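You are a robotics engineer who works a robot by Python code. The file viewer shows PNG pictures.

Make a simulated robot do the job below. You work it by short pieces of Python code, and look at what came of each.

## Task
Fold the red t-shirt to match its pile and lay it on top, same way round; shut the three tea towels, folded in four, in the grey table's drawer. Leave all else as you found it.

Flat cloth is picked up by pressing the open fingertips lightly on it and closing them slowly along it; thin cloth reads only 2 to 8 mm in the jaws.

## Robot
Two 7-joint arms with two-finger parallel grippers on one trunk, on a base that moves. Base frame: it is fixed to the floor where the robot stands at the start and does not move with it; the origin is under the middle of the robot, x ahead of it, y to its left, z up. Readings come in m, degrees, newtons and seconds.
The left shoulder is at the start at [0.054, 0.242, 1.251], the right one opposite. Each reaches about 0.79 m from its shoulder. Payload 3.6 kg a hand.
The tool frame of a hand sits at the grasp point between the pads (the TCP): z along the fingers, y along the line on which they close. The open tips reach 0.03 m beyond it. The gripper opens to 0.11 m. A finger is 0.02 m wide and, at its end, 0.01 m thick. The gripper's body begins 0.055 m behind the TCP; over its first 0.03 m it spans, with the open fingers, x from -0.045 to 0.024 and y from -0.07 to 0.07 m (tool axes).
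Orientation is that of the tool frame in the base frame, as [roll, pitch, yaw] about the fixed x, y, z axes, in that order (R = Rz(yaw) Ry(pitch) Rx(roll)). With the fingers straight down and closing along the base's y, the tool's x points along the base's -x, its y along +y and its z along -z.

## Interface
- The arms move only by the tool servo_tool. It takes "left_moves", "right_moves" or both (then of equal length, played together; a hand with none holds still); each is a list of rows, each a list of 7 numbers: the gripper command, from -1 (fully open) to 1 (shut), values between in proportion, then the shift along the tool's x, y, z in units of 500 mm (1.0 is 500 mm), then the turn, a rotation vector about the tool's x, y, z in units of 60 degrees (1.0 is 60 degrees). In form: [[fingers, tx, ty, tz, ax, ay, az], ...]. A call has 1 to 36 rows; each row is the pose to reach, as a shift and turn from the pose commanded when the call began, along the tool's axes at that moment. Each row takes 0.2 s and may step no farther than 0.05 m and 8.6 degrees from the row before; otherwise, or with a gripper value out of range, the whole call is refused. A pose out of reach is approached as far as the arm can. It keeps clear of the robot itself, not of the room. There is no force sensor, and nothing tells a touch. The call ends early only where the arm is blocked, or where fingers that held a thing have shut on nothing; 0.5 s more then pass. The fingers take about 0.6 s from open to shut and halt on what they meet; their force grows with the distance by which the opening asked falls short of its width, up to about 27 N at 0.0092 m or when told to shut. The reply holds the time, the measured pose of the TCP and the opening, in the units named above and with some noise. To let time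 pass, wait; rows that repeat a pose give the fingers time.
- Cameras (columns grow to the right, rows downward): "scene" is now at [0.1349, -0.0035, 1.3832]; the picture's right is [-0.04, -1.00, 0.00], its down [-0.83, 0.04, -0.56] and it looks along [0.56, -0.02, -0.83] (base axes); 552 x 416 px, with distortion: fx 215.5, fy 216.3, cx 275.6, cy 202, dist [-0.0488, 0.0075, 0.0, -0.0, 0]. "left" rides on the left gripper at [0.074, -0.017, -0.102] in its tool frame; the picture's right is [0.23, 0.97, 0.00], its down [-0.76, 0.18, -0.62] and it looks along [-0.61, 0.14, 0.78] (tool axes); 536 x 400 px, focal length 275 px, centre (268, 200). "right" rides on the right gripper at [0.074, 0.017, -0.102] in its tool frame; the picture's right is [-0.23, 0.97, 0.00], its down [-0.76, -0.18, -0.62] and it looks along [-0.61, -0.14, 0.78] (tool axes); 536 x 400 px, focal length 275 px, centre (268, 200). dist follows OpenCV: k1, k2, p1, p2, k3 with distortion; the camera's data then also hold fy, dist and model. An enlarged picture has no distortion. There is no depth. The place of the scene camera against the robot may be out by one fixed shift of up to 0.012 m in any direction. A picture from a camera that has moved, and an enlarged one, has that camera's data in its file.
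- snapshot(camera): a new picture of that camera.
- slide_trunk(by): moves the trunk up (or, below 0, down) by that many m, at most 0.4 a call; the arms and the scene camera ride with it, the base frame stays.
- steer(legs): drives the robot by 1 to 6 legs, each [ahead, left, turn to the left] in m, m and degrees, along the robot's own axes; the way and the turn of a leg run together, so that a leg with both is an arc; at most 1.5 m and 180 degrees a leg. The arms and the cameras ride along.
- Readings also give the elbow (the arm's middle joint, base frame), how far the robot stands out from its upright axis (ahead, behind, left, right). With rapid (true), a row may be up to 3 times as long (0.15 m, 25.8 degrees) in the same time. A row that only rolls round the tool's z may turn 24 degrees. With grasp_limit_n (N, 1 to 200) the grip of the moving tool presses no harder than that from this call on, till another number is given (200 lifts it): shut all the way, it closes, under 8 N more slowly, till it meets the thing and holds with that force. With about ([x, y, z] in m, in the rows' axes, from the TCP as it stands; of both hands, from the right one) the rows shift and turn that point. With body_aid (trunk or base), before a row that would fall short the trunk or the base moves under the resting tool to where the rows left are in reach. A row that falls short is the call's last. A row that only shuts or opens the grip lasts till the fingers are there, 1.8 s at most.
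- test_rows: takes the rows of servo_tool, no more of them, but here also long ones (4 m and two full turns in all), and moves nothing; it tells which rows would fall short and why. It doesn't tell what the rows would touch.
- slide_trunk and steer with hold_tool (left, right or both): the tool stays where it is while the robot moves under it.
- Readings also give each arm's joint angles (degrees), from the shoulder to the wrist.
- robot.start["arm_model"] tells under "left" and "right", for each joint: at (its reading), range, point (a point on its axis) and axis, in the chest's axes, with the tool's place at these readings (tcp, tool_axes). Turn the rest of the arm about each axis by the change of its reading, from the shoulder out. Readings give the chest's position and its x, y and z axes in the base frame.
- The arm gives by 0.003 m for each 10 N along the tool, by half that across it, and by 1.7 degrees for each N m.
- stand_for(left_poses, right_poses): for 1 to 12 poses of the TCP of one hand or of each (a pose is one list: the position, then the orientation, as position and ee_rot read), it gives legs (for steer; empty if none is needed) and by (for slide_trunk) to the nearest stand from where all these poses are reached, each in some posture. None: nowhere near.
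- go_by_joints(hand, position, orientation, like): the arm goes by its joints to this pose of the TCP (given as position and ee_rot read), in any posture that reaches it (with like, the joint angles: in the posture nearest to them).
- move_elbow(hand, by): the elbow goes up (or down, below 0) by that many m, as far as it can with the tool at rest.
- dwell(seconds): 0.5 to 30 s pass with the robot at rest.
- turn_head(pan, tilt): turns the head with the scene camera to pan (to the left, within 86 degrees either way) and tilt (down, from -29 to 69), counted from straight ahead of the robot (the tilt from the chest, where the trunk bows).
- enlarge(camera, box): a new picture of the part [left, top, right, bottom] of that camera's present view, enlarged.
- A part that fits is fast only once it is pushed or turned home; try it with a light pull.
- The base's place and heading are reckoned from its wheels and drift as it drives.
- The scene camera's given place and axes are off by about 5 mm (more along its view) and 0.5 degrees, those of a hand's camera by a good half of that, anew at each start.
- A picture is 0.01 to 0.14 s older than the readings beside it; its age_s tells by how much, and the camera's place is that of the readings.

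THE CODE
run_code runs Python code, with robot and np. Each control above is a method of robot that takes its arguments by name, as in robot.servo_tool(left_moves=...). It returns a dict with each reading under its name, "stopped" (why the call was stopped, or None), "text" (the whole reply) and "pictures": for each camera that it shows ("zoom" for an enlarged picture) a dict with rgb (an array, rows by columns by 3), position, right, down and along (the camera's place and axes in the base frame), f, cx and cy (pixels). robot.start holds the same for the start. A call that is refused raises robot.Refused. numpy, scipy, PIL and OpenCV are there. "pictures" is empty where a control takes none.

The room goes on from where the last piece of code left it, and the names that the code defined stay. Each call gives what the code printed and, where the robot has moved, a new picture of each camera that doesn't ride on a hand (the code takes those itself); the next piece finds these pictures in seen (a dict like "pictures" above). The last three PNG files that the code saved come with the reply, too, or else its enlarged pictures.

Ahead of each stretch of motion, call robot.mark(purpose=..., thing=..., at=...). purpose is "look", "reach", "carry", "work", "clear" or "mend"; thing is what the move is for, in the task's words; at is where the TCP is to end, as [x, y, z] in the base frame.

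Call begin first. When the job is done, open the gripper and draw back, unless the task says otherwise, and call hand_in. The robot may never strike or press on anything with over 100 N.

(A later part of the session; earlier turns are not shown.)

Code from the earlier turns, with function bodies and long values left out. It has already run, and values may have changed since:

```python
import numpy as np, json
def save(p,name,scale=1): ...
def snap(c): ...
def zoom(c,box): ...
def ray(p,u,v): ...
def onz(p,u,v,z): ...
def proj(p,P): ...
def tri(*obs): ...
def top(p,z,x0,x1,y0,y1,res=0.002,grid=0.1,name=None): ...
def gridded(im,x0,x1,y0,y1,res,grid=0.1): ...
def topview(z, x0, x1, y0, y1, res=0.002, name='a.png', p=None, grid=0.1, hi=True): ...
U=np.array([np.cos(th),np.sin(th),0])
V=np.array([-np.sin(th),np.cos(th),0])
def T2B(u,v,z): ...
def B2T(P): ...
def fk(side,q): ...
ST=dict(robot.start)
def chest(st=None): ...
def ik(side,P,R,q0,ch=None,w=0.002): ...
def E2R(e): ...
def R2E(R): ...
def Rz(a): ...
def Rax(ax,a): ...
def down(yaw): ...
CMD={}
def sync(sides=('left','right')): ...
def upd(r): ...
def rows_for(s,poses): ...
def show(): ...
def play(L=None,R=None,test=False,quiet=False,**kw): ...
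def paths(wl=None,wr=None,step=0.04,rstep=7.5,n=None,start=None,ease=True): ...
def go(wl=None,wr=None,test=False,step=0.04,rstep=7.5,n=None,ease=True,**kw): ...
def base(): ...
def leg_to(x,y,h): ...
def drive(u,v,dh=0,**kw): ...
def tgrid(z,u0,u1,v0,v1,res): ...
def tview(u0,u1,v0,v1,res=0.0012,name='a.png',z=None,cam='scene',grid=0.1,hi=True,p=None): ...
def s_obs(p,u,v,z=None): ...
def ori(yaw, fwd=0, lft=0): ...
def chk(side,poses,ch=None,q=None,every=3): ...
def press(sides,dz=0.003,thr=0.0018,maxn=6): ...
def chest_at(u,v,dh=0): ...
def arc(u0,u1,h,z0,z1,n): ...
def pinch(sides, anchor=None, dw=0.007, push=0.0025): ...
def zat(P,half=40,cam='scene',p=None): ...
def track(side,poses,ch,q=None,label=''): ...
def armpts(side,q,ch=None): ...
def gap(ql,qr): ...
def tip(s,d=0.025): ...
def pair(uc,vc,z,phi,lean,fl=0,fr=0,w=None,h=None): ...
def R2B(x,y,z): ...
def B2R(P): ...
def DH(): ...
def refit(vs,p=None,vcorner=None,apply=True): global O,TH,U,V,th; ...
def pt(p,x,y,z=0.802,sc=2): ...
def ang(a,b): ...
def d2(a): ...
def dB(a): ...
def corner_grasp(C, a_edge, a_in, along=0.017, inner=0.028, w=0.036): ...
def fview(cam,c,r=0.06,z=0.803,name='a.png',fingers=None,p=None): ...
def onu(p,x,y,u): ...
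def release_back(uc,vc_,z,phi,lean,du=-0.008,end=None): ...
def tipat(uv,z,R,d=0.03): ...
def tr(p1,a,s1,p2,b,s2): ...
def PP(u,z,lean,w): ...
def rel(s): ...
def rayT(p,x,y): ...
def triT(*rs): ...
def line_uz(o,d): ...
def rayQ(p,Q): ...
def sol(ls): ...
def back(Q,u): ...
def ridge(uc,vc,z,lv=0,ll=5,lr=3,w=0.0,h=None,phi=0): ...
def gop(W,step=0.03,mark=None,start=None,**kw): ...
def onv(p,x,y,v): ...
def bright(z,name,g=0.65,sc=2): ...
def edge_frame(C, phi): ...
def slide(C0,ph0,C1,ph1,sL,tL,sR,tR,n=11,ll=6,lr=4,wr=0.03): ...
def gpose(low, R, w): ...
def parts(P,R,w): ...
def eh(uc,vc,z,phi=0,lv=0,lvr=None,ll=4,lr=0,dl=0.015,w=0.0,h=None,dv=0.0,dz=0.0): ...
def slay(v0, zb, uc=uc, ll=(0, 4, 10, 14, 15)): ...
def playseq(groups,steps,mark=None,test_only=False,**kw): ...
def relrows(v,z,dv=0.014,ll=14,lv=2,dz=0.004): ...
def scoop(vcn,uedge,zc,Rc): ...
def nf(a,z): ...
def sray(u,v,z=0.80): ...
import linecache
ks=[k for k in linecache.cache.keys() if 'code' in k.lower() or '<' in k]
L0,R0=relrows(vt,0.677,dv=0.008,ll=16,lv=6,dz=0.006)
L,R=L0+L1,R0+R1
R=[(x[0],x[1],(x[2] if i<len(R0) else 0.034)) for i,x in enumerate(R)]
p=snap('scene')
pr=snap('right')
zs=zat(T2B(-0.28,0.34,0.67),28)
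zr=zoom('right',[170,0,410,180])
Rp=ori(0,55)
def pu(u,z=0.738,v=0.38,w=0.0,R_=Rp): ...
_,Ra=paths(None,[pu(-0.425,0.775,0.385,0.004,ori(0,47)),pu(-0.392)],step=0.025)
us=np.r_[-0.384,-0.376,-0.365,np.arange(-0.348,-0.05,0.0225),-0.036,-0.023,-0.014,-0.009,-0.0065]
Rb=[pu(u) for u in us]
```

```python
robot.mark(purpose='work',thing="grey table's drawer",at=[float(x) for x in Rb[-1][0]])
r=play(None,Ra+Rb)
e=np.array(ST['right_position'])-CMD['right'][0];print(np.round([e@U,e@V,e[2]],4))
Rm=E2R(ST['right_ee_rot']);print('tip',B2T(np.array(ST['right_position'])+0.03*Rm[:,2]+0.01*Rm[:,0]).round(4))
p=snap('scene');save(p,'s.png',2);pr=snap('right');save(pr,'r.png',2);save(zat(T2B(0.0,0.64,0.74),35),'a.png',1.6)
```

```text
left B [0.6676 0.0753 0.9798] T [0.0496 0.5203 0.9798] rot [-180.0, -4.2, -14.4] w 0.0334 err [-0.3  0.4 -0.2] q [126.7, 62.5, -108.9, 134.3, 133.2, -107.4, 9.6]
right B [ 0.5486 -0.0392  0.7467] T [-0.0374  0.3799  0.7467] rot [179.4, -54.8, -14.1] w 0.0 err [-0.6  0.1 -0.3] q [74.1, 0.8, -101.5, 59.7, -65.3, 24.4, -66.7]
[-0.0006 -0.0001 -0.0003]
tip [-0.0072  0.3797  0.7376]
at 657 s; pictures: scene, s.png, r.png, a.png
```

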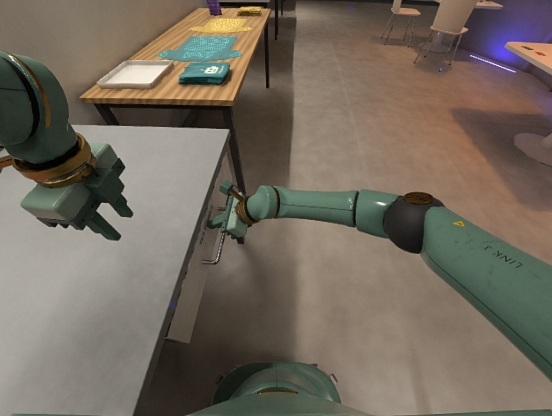

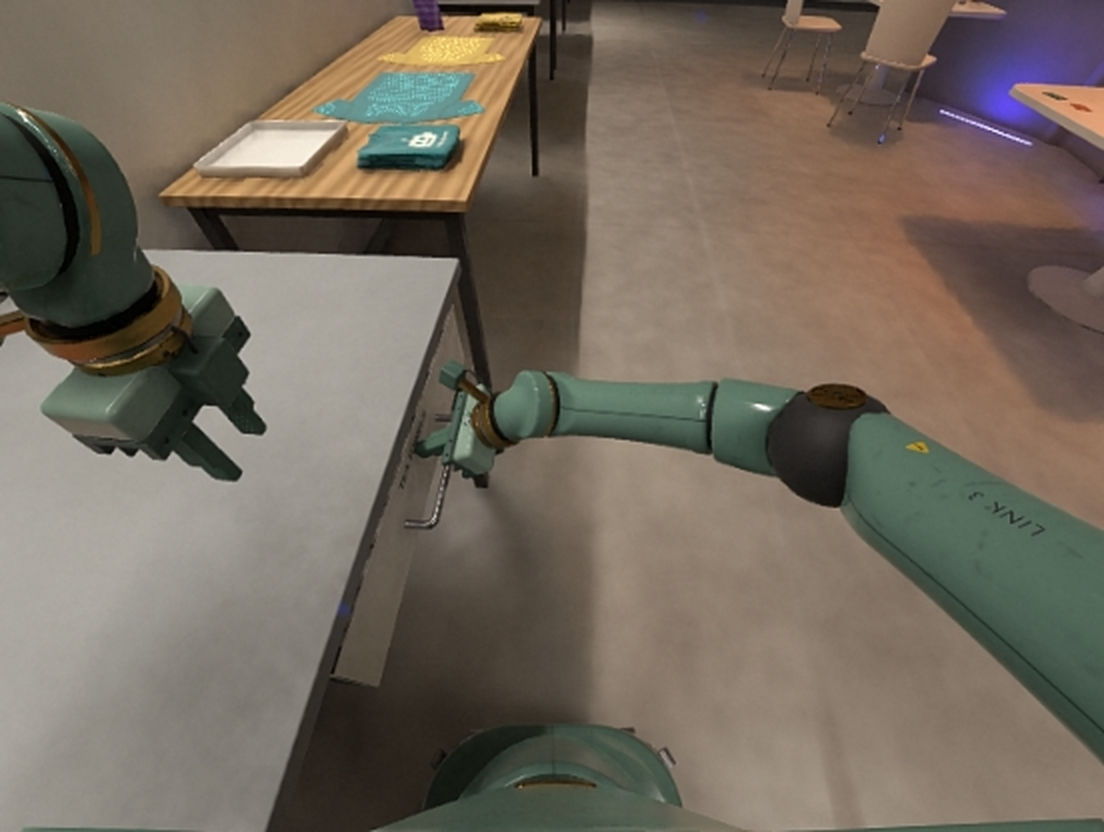

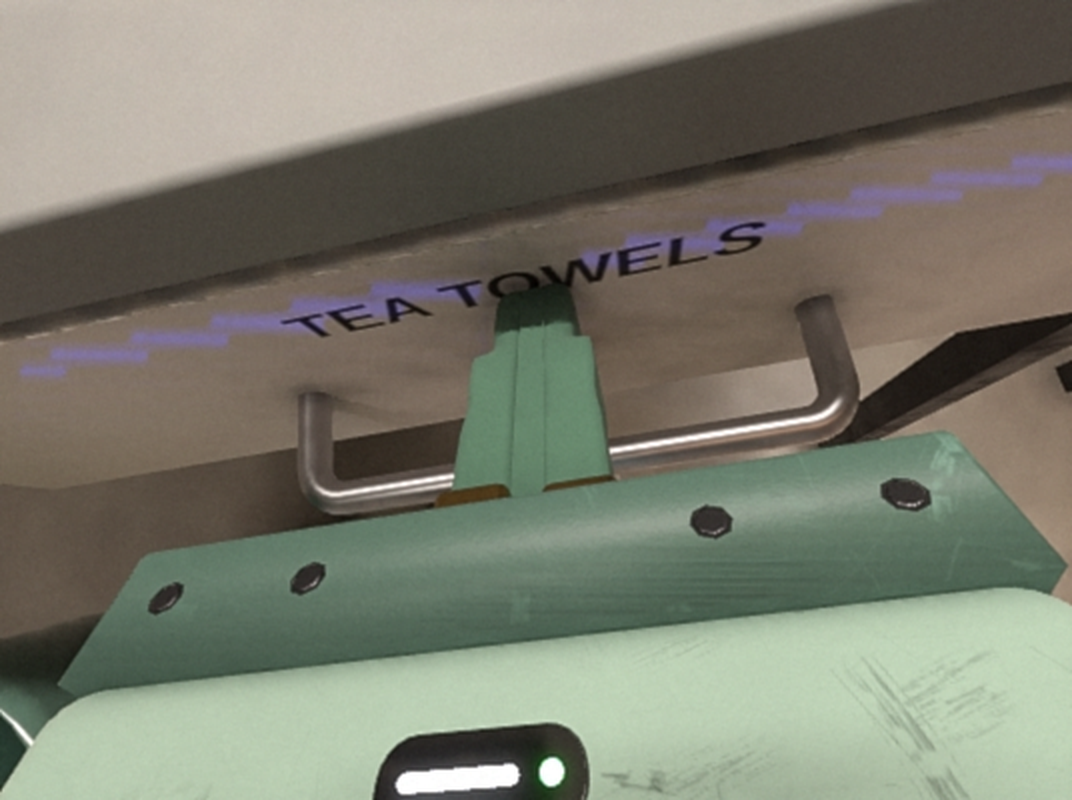

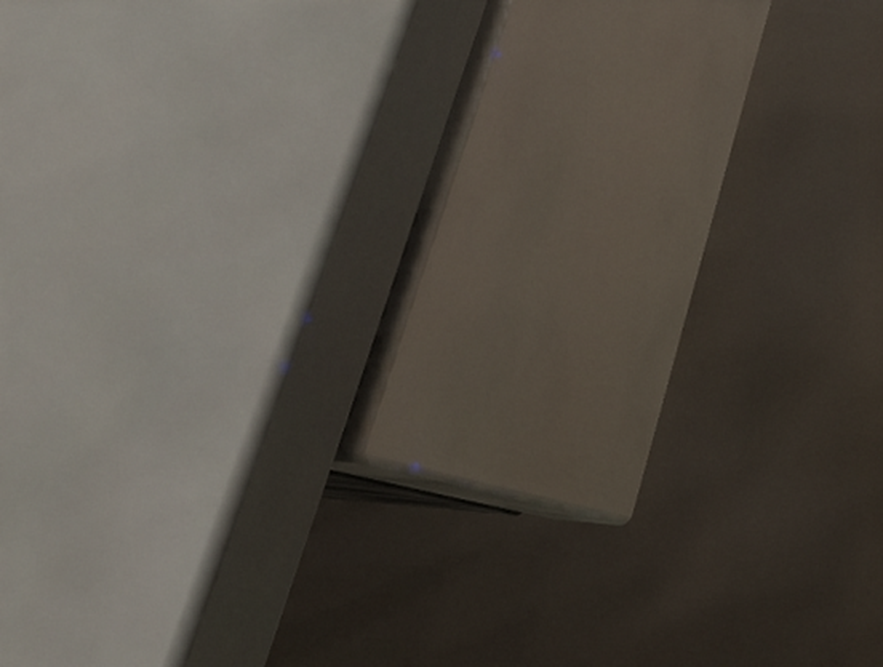

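```python
print('bar',B2T(onz(pr,700/2,432/2,0.687)).round(4),B2T(onz(p,438/2,500/2,0.687)).round(4))
robot.mark(purpose='work',thing="grey table's drawer",at=[float(x) for x in pu(0.003)[0]])
for u_ in(-0.001,0.003,0.007,0.011):
    play(None,[pu(u_)],quiet=True)
    e=np.array(ST['right_position'])-CMD['right'][0];Rm=E2R(ST['right_ee_rot'])
    print(u_,np.round([e@U,e@V,e[2]],4),'tip',B2T(np.array(ST['right_position'])+0.03*Rm[:,2]+0.01*Rm[:,0]).round(4))
    if e@U<-0.0025: break
p=snap('scene');pr=snap('right');save(pr,'r.png',2);save(zat(T2B(0.0,0.64,0.74),35),'a.png',1.6)
```

```text
bar [-0.0452  0.3371  0.687 ] [-0.0402  0.4293  0.687 ]
-0.001 [-0.0029  0.0001 -0.    ] tip [-0.0039  0.38    0.7379]
at 657 s; pictures: scene, r.png, a.png
```

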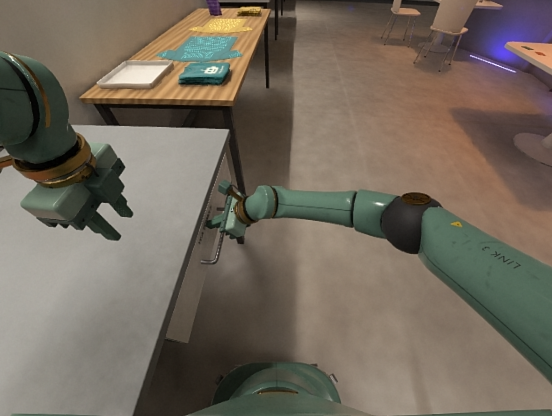

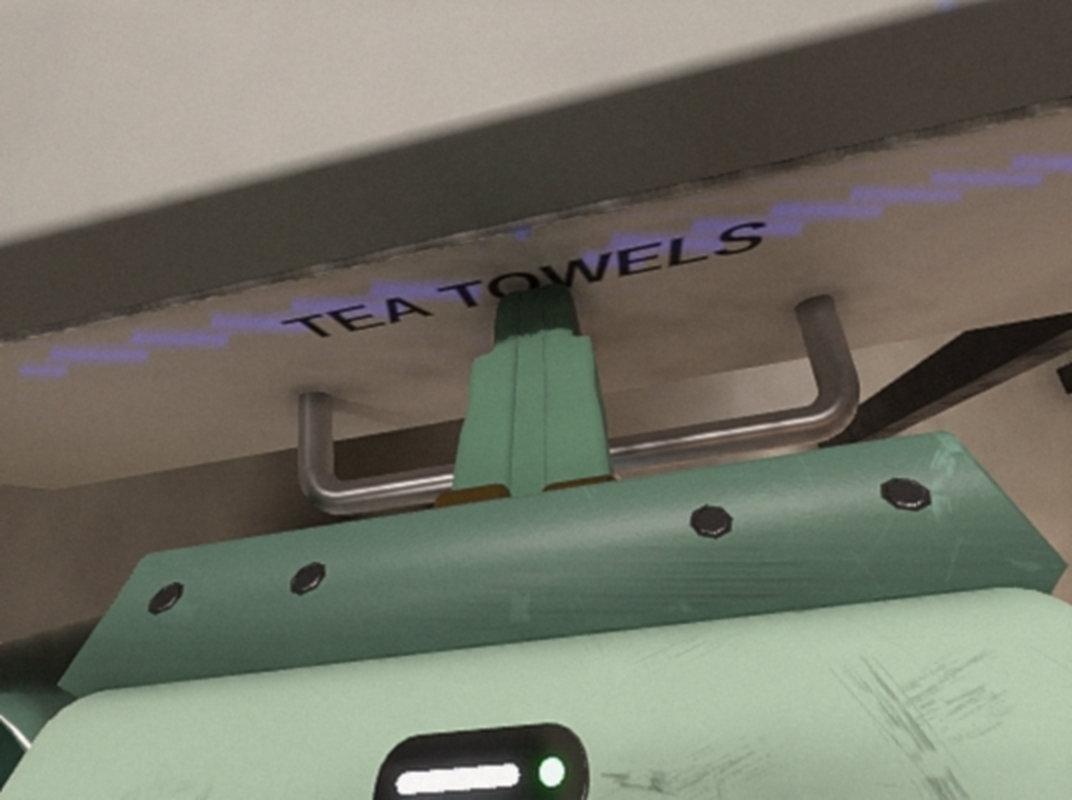

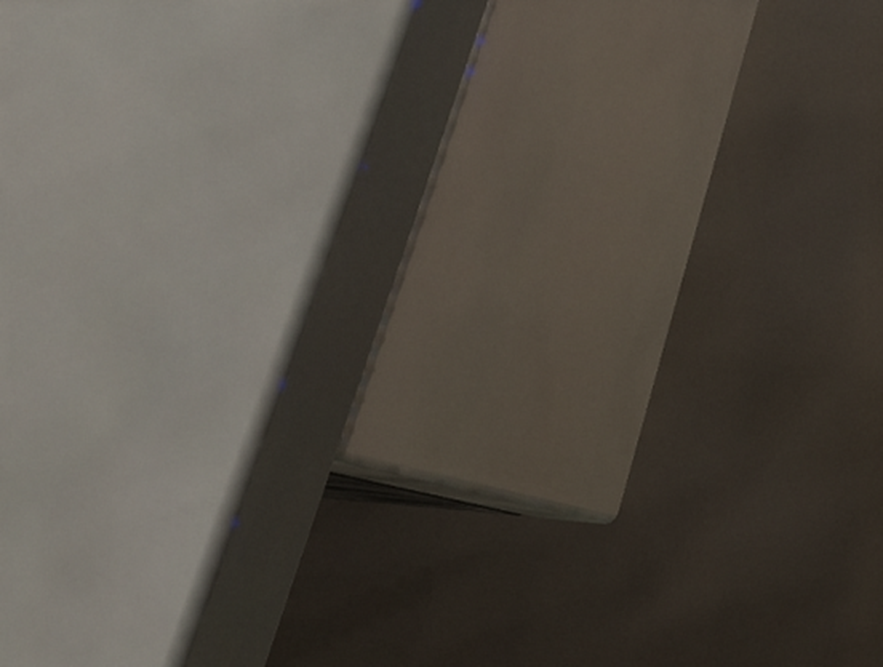

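```python
play(None,[pu(0.002)],quiet=True)
e=np.array(ST['right_position'])-CMD['right'][0];Rm=E2R(ST['right_ee_rot'])
print(np.round([e@U,e@V,e[2]],4),'tip',B2T(np.array(ST['right_position'])+0.03*Rm[:,2]+0.01*Rm[:,0]).round(4))
save(zat(T2B(0.0,0.64,0.74),35),'a.png',1.6)
```

```text
[-0.0058  0.      0.0001] tip [-0.0038  0.3799  0.7379]
at 658 s; pictures: scene, a.png
```

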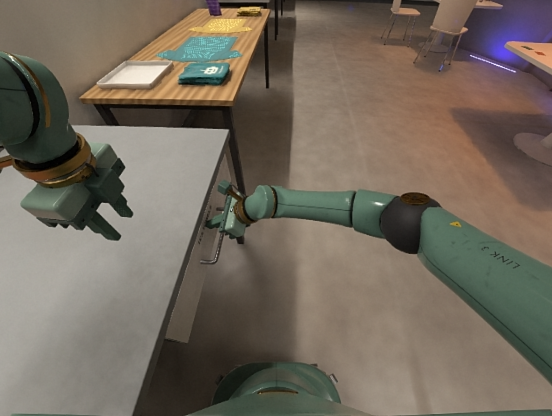

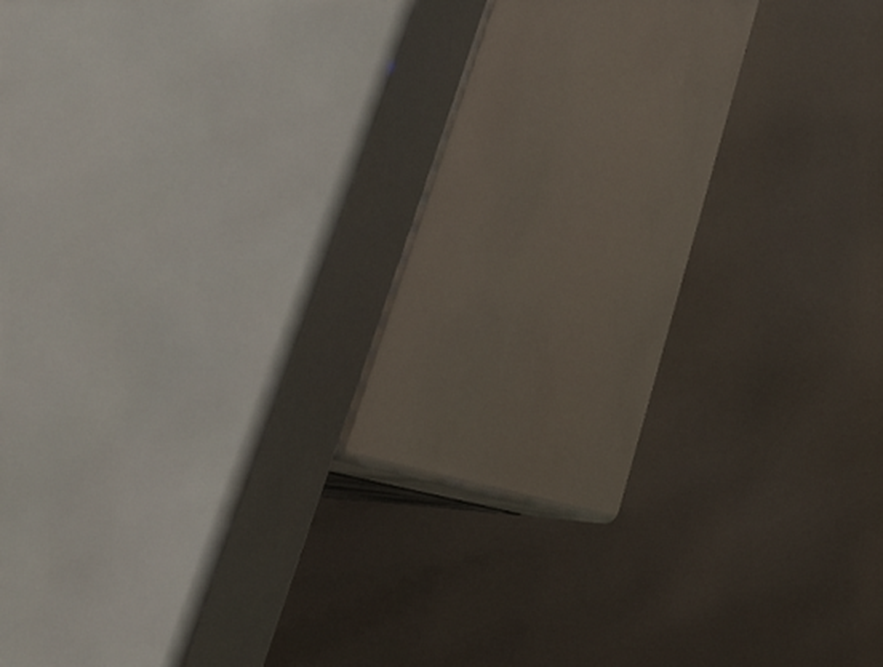

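```python
wl=[(CMD['left'][0],CMD['left'][1],0.034),(T2B(0.04,0.515,0.99),ori(0,3),0.07),(T2B(0.01,0.50,1.01),ori(0,0),0.11)]
wr=[pu(-0.04,0.752),(T2B(-0.22,0.40,0.87),ori(0,32),0.05),(T2B(-0.42,0.46,1.0),ori(0,4),0.11)]
L,R=paths(wl,wr,step=0.04)
r=play(L,R,test=True)
if 'every row' in r['text']:
    robot.mark(purpose='clear',thing="grey table's drawer",at=[float(x) for x in R[-1][0]])
    play(L,R)
    robot.mark(purpose='clear',thing="grey table's drawer",at=[float(x) for x in T2B(-0.25,0.79,1.0)])
    drive(-0.64,1.0,-3)
p=snap('scene');save(p,'s.png',2);show()
```

```text
every row is in reach
left B [0.6245 0.0657 1.0104] T [0.0102 0.5003 1.0104] rot [179.8, 0.1, -14.3] w 0.1077 err [0.3 0.3 0.4] q [128.4, 55.6, -105.0, 129.0, 138.8, -104.3, 9.7]
right B [0.1975 0.1338 1.0001] T [-0.4204  0.4608  1.0001] rot [-180.0, -4.1, -14.1] w 0.11 err [-0.2  0.9  0.1] q [142.7, 51.6, -124.8, 127.8, -93.8, 84.6, -45.0]
leg [-0.407 -0.21  82.698] stopped None base T [-0.64   1.005  0.   ] dh -1.1
left B [0.5558 0.8193 1.0103] T [-0.2425  1.2136  1.0103] rot [179.8, 0.1, 70.5] w 0.1077 err [0. 0. 0.] q [128.3, 55.6, -105.0, 129.1, 138.7, -104.3, 9.7]
right B [0.4502 0.4003 0.9998] T [-0.2414  0.7815  0.9998] rot [-180.0, -3.9, 70.7] w 0.11 err [0. 0. 0.] q [142.7, 51.4, -124.9, 127.6, -93.8, 84.6, -45.0]
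at 665 s; pictures: scene, s.png
```

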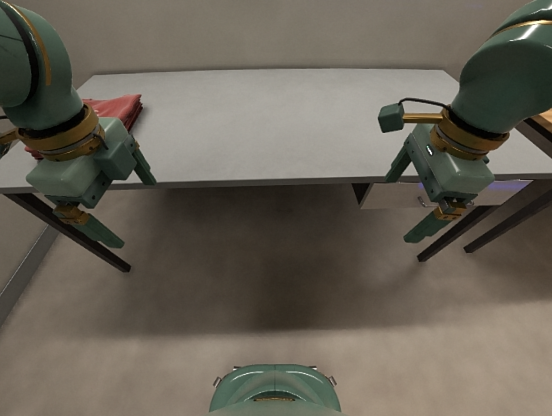

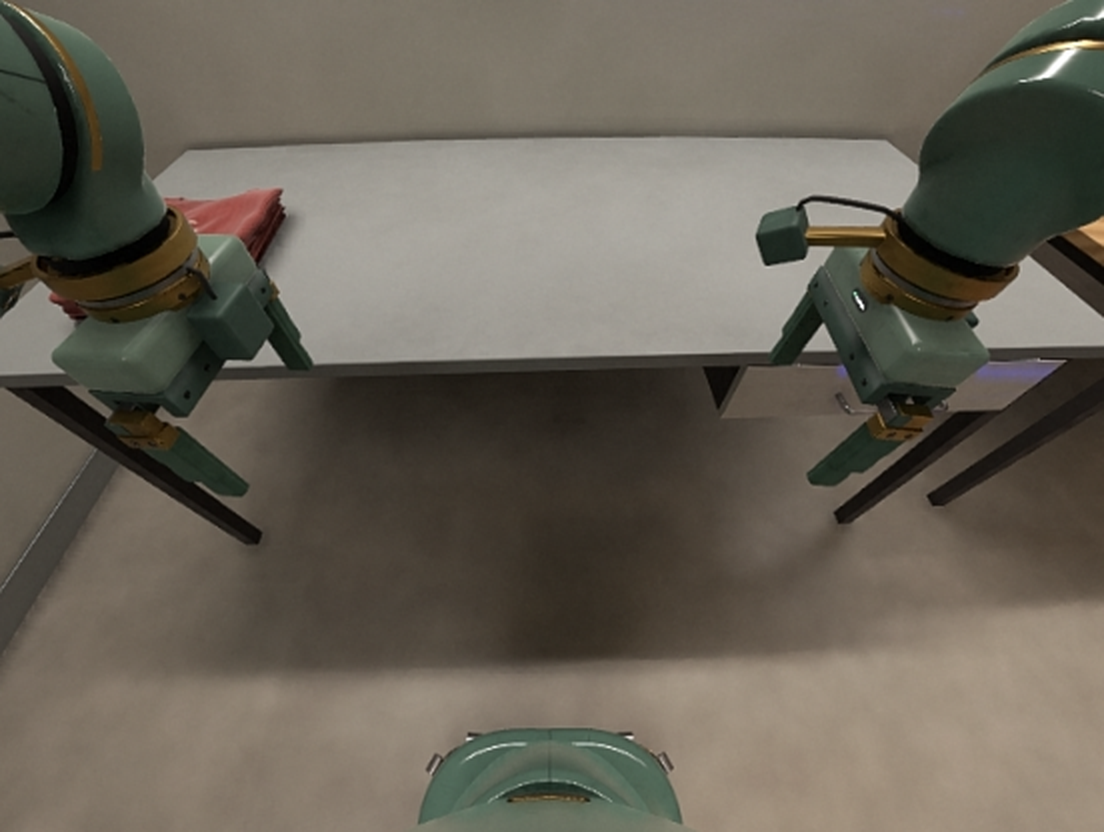

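```python
refit(np.arange(0.7,1.35,0.04),p)
tview(-0.05,0.65,1.3,1.95,0.0009,'a.png',z=0.845,p=p,grid=0.1)
save(zoom('scene',[335,160,455,230]),'b.png',1.6)
save(snap('right'),'c.png',1.5)
```

```text
edge fit: u0 0.0146, turn 0.93 deg, n 17/17, res 0.0017
at 665 s; pictures: a.png, b.png, c.png
```

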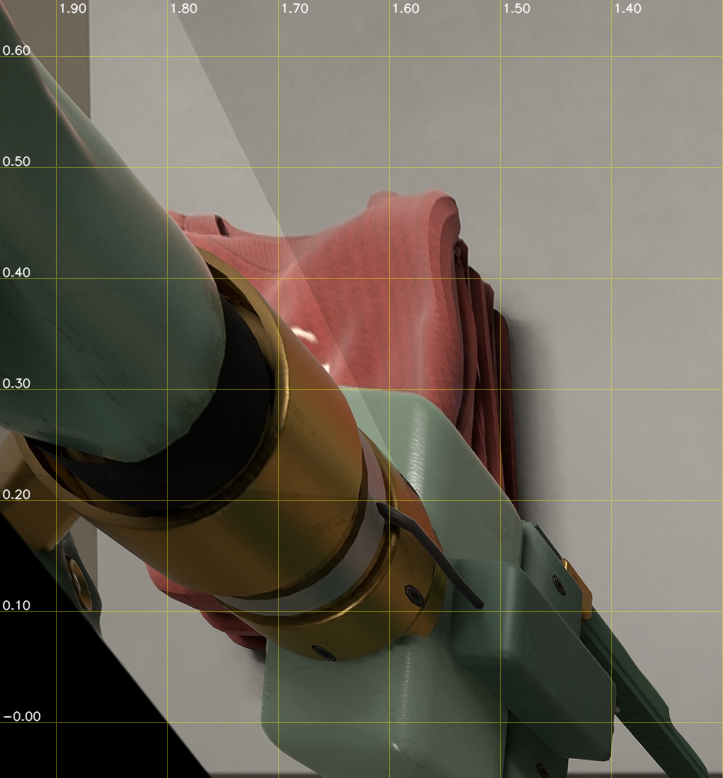

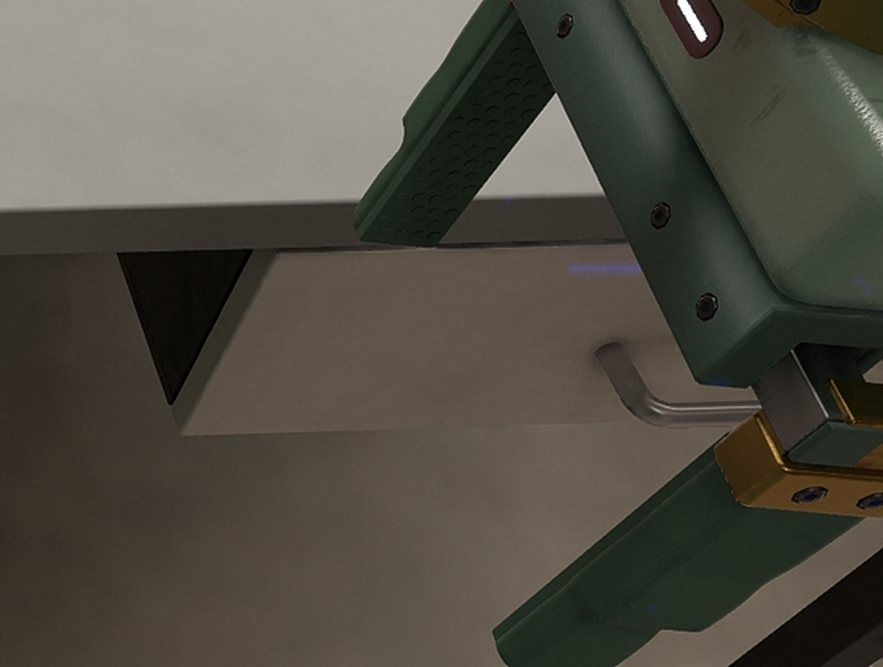

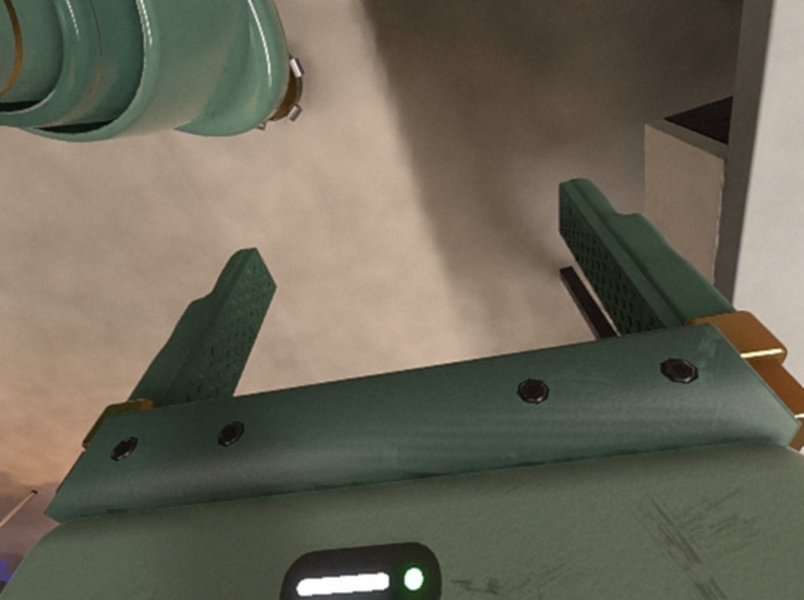

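Request:
hand_in()

```text
Handed in.
```

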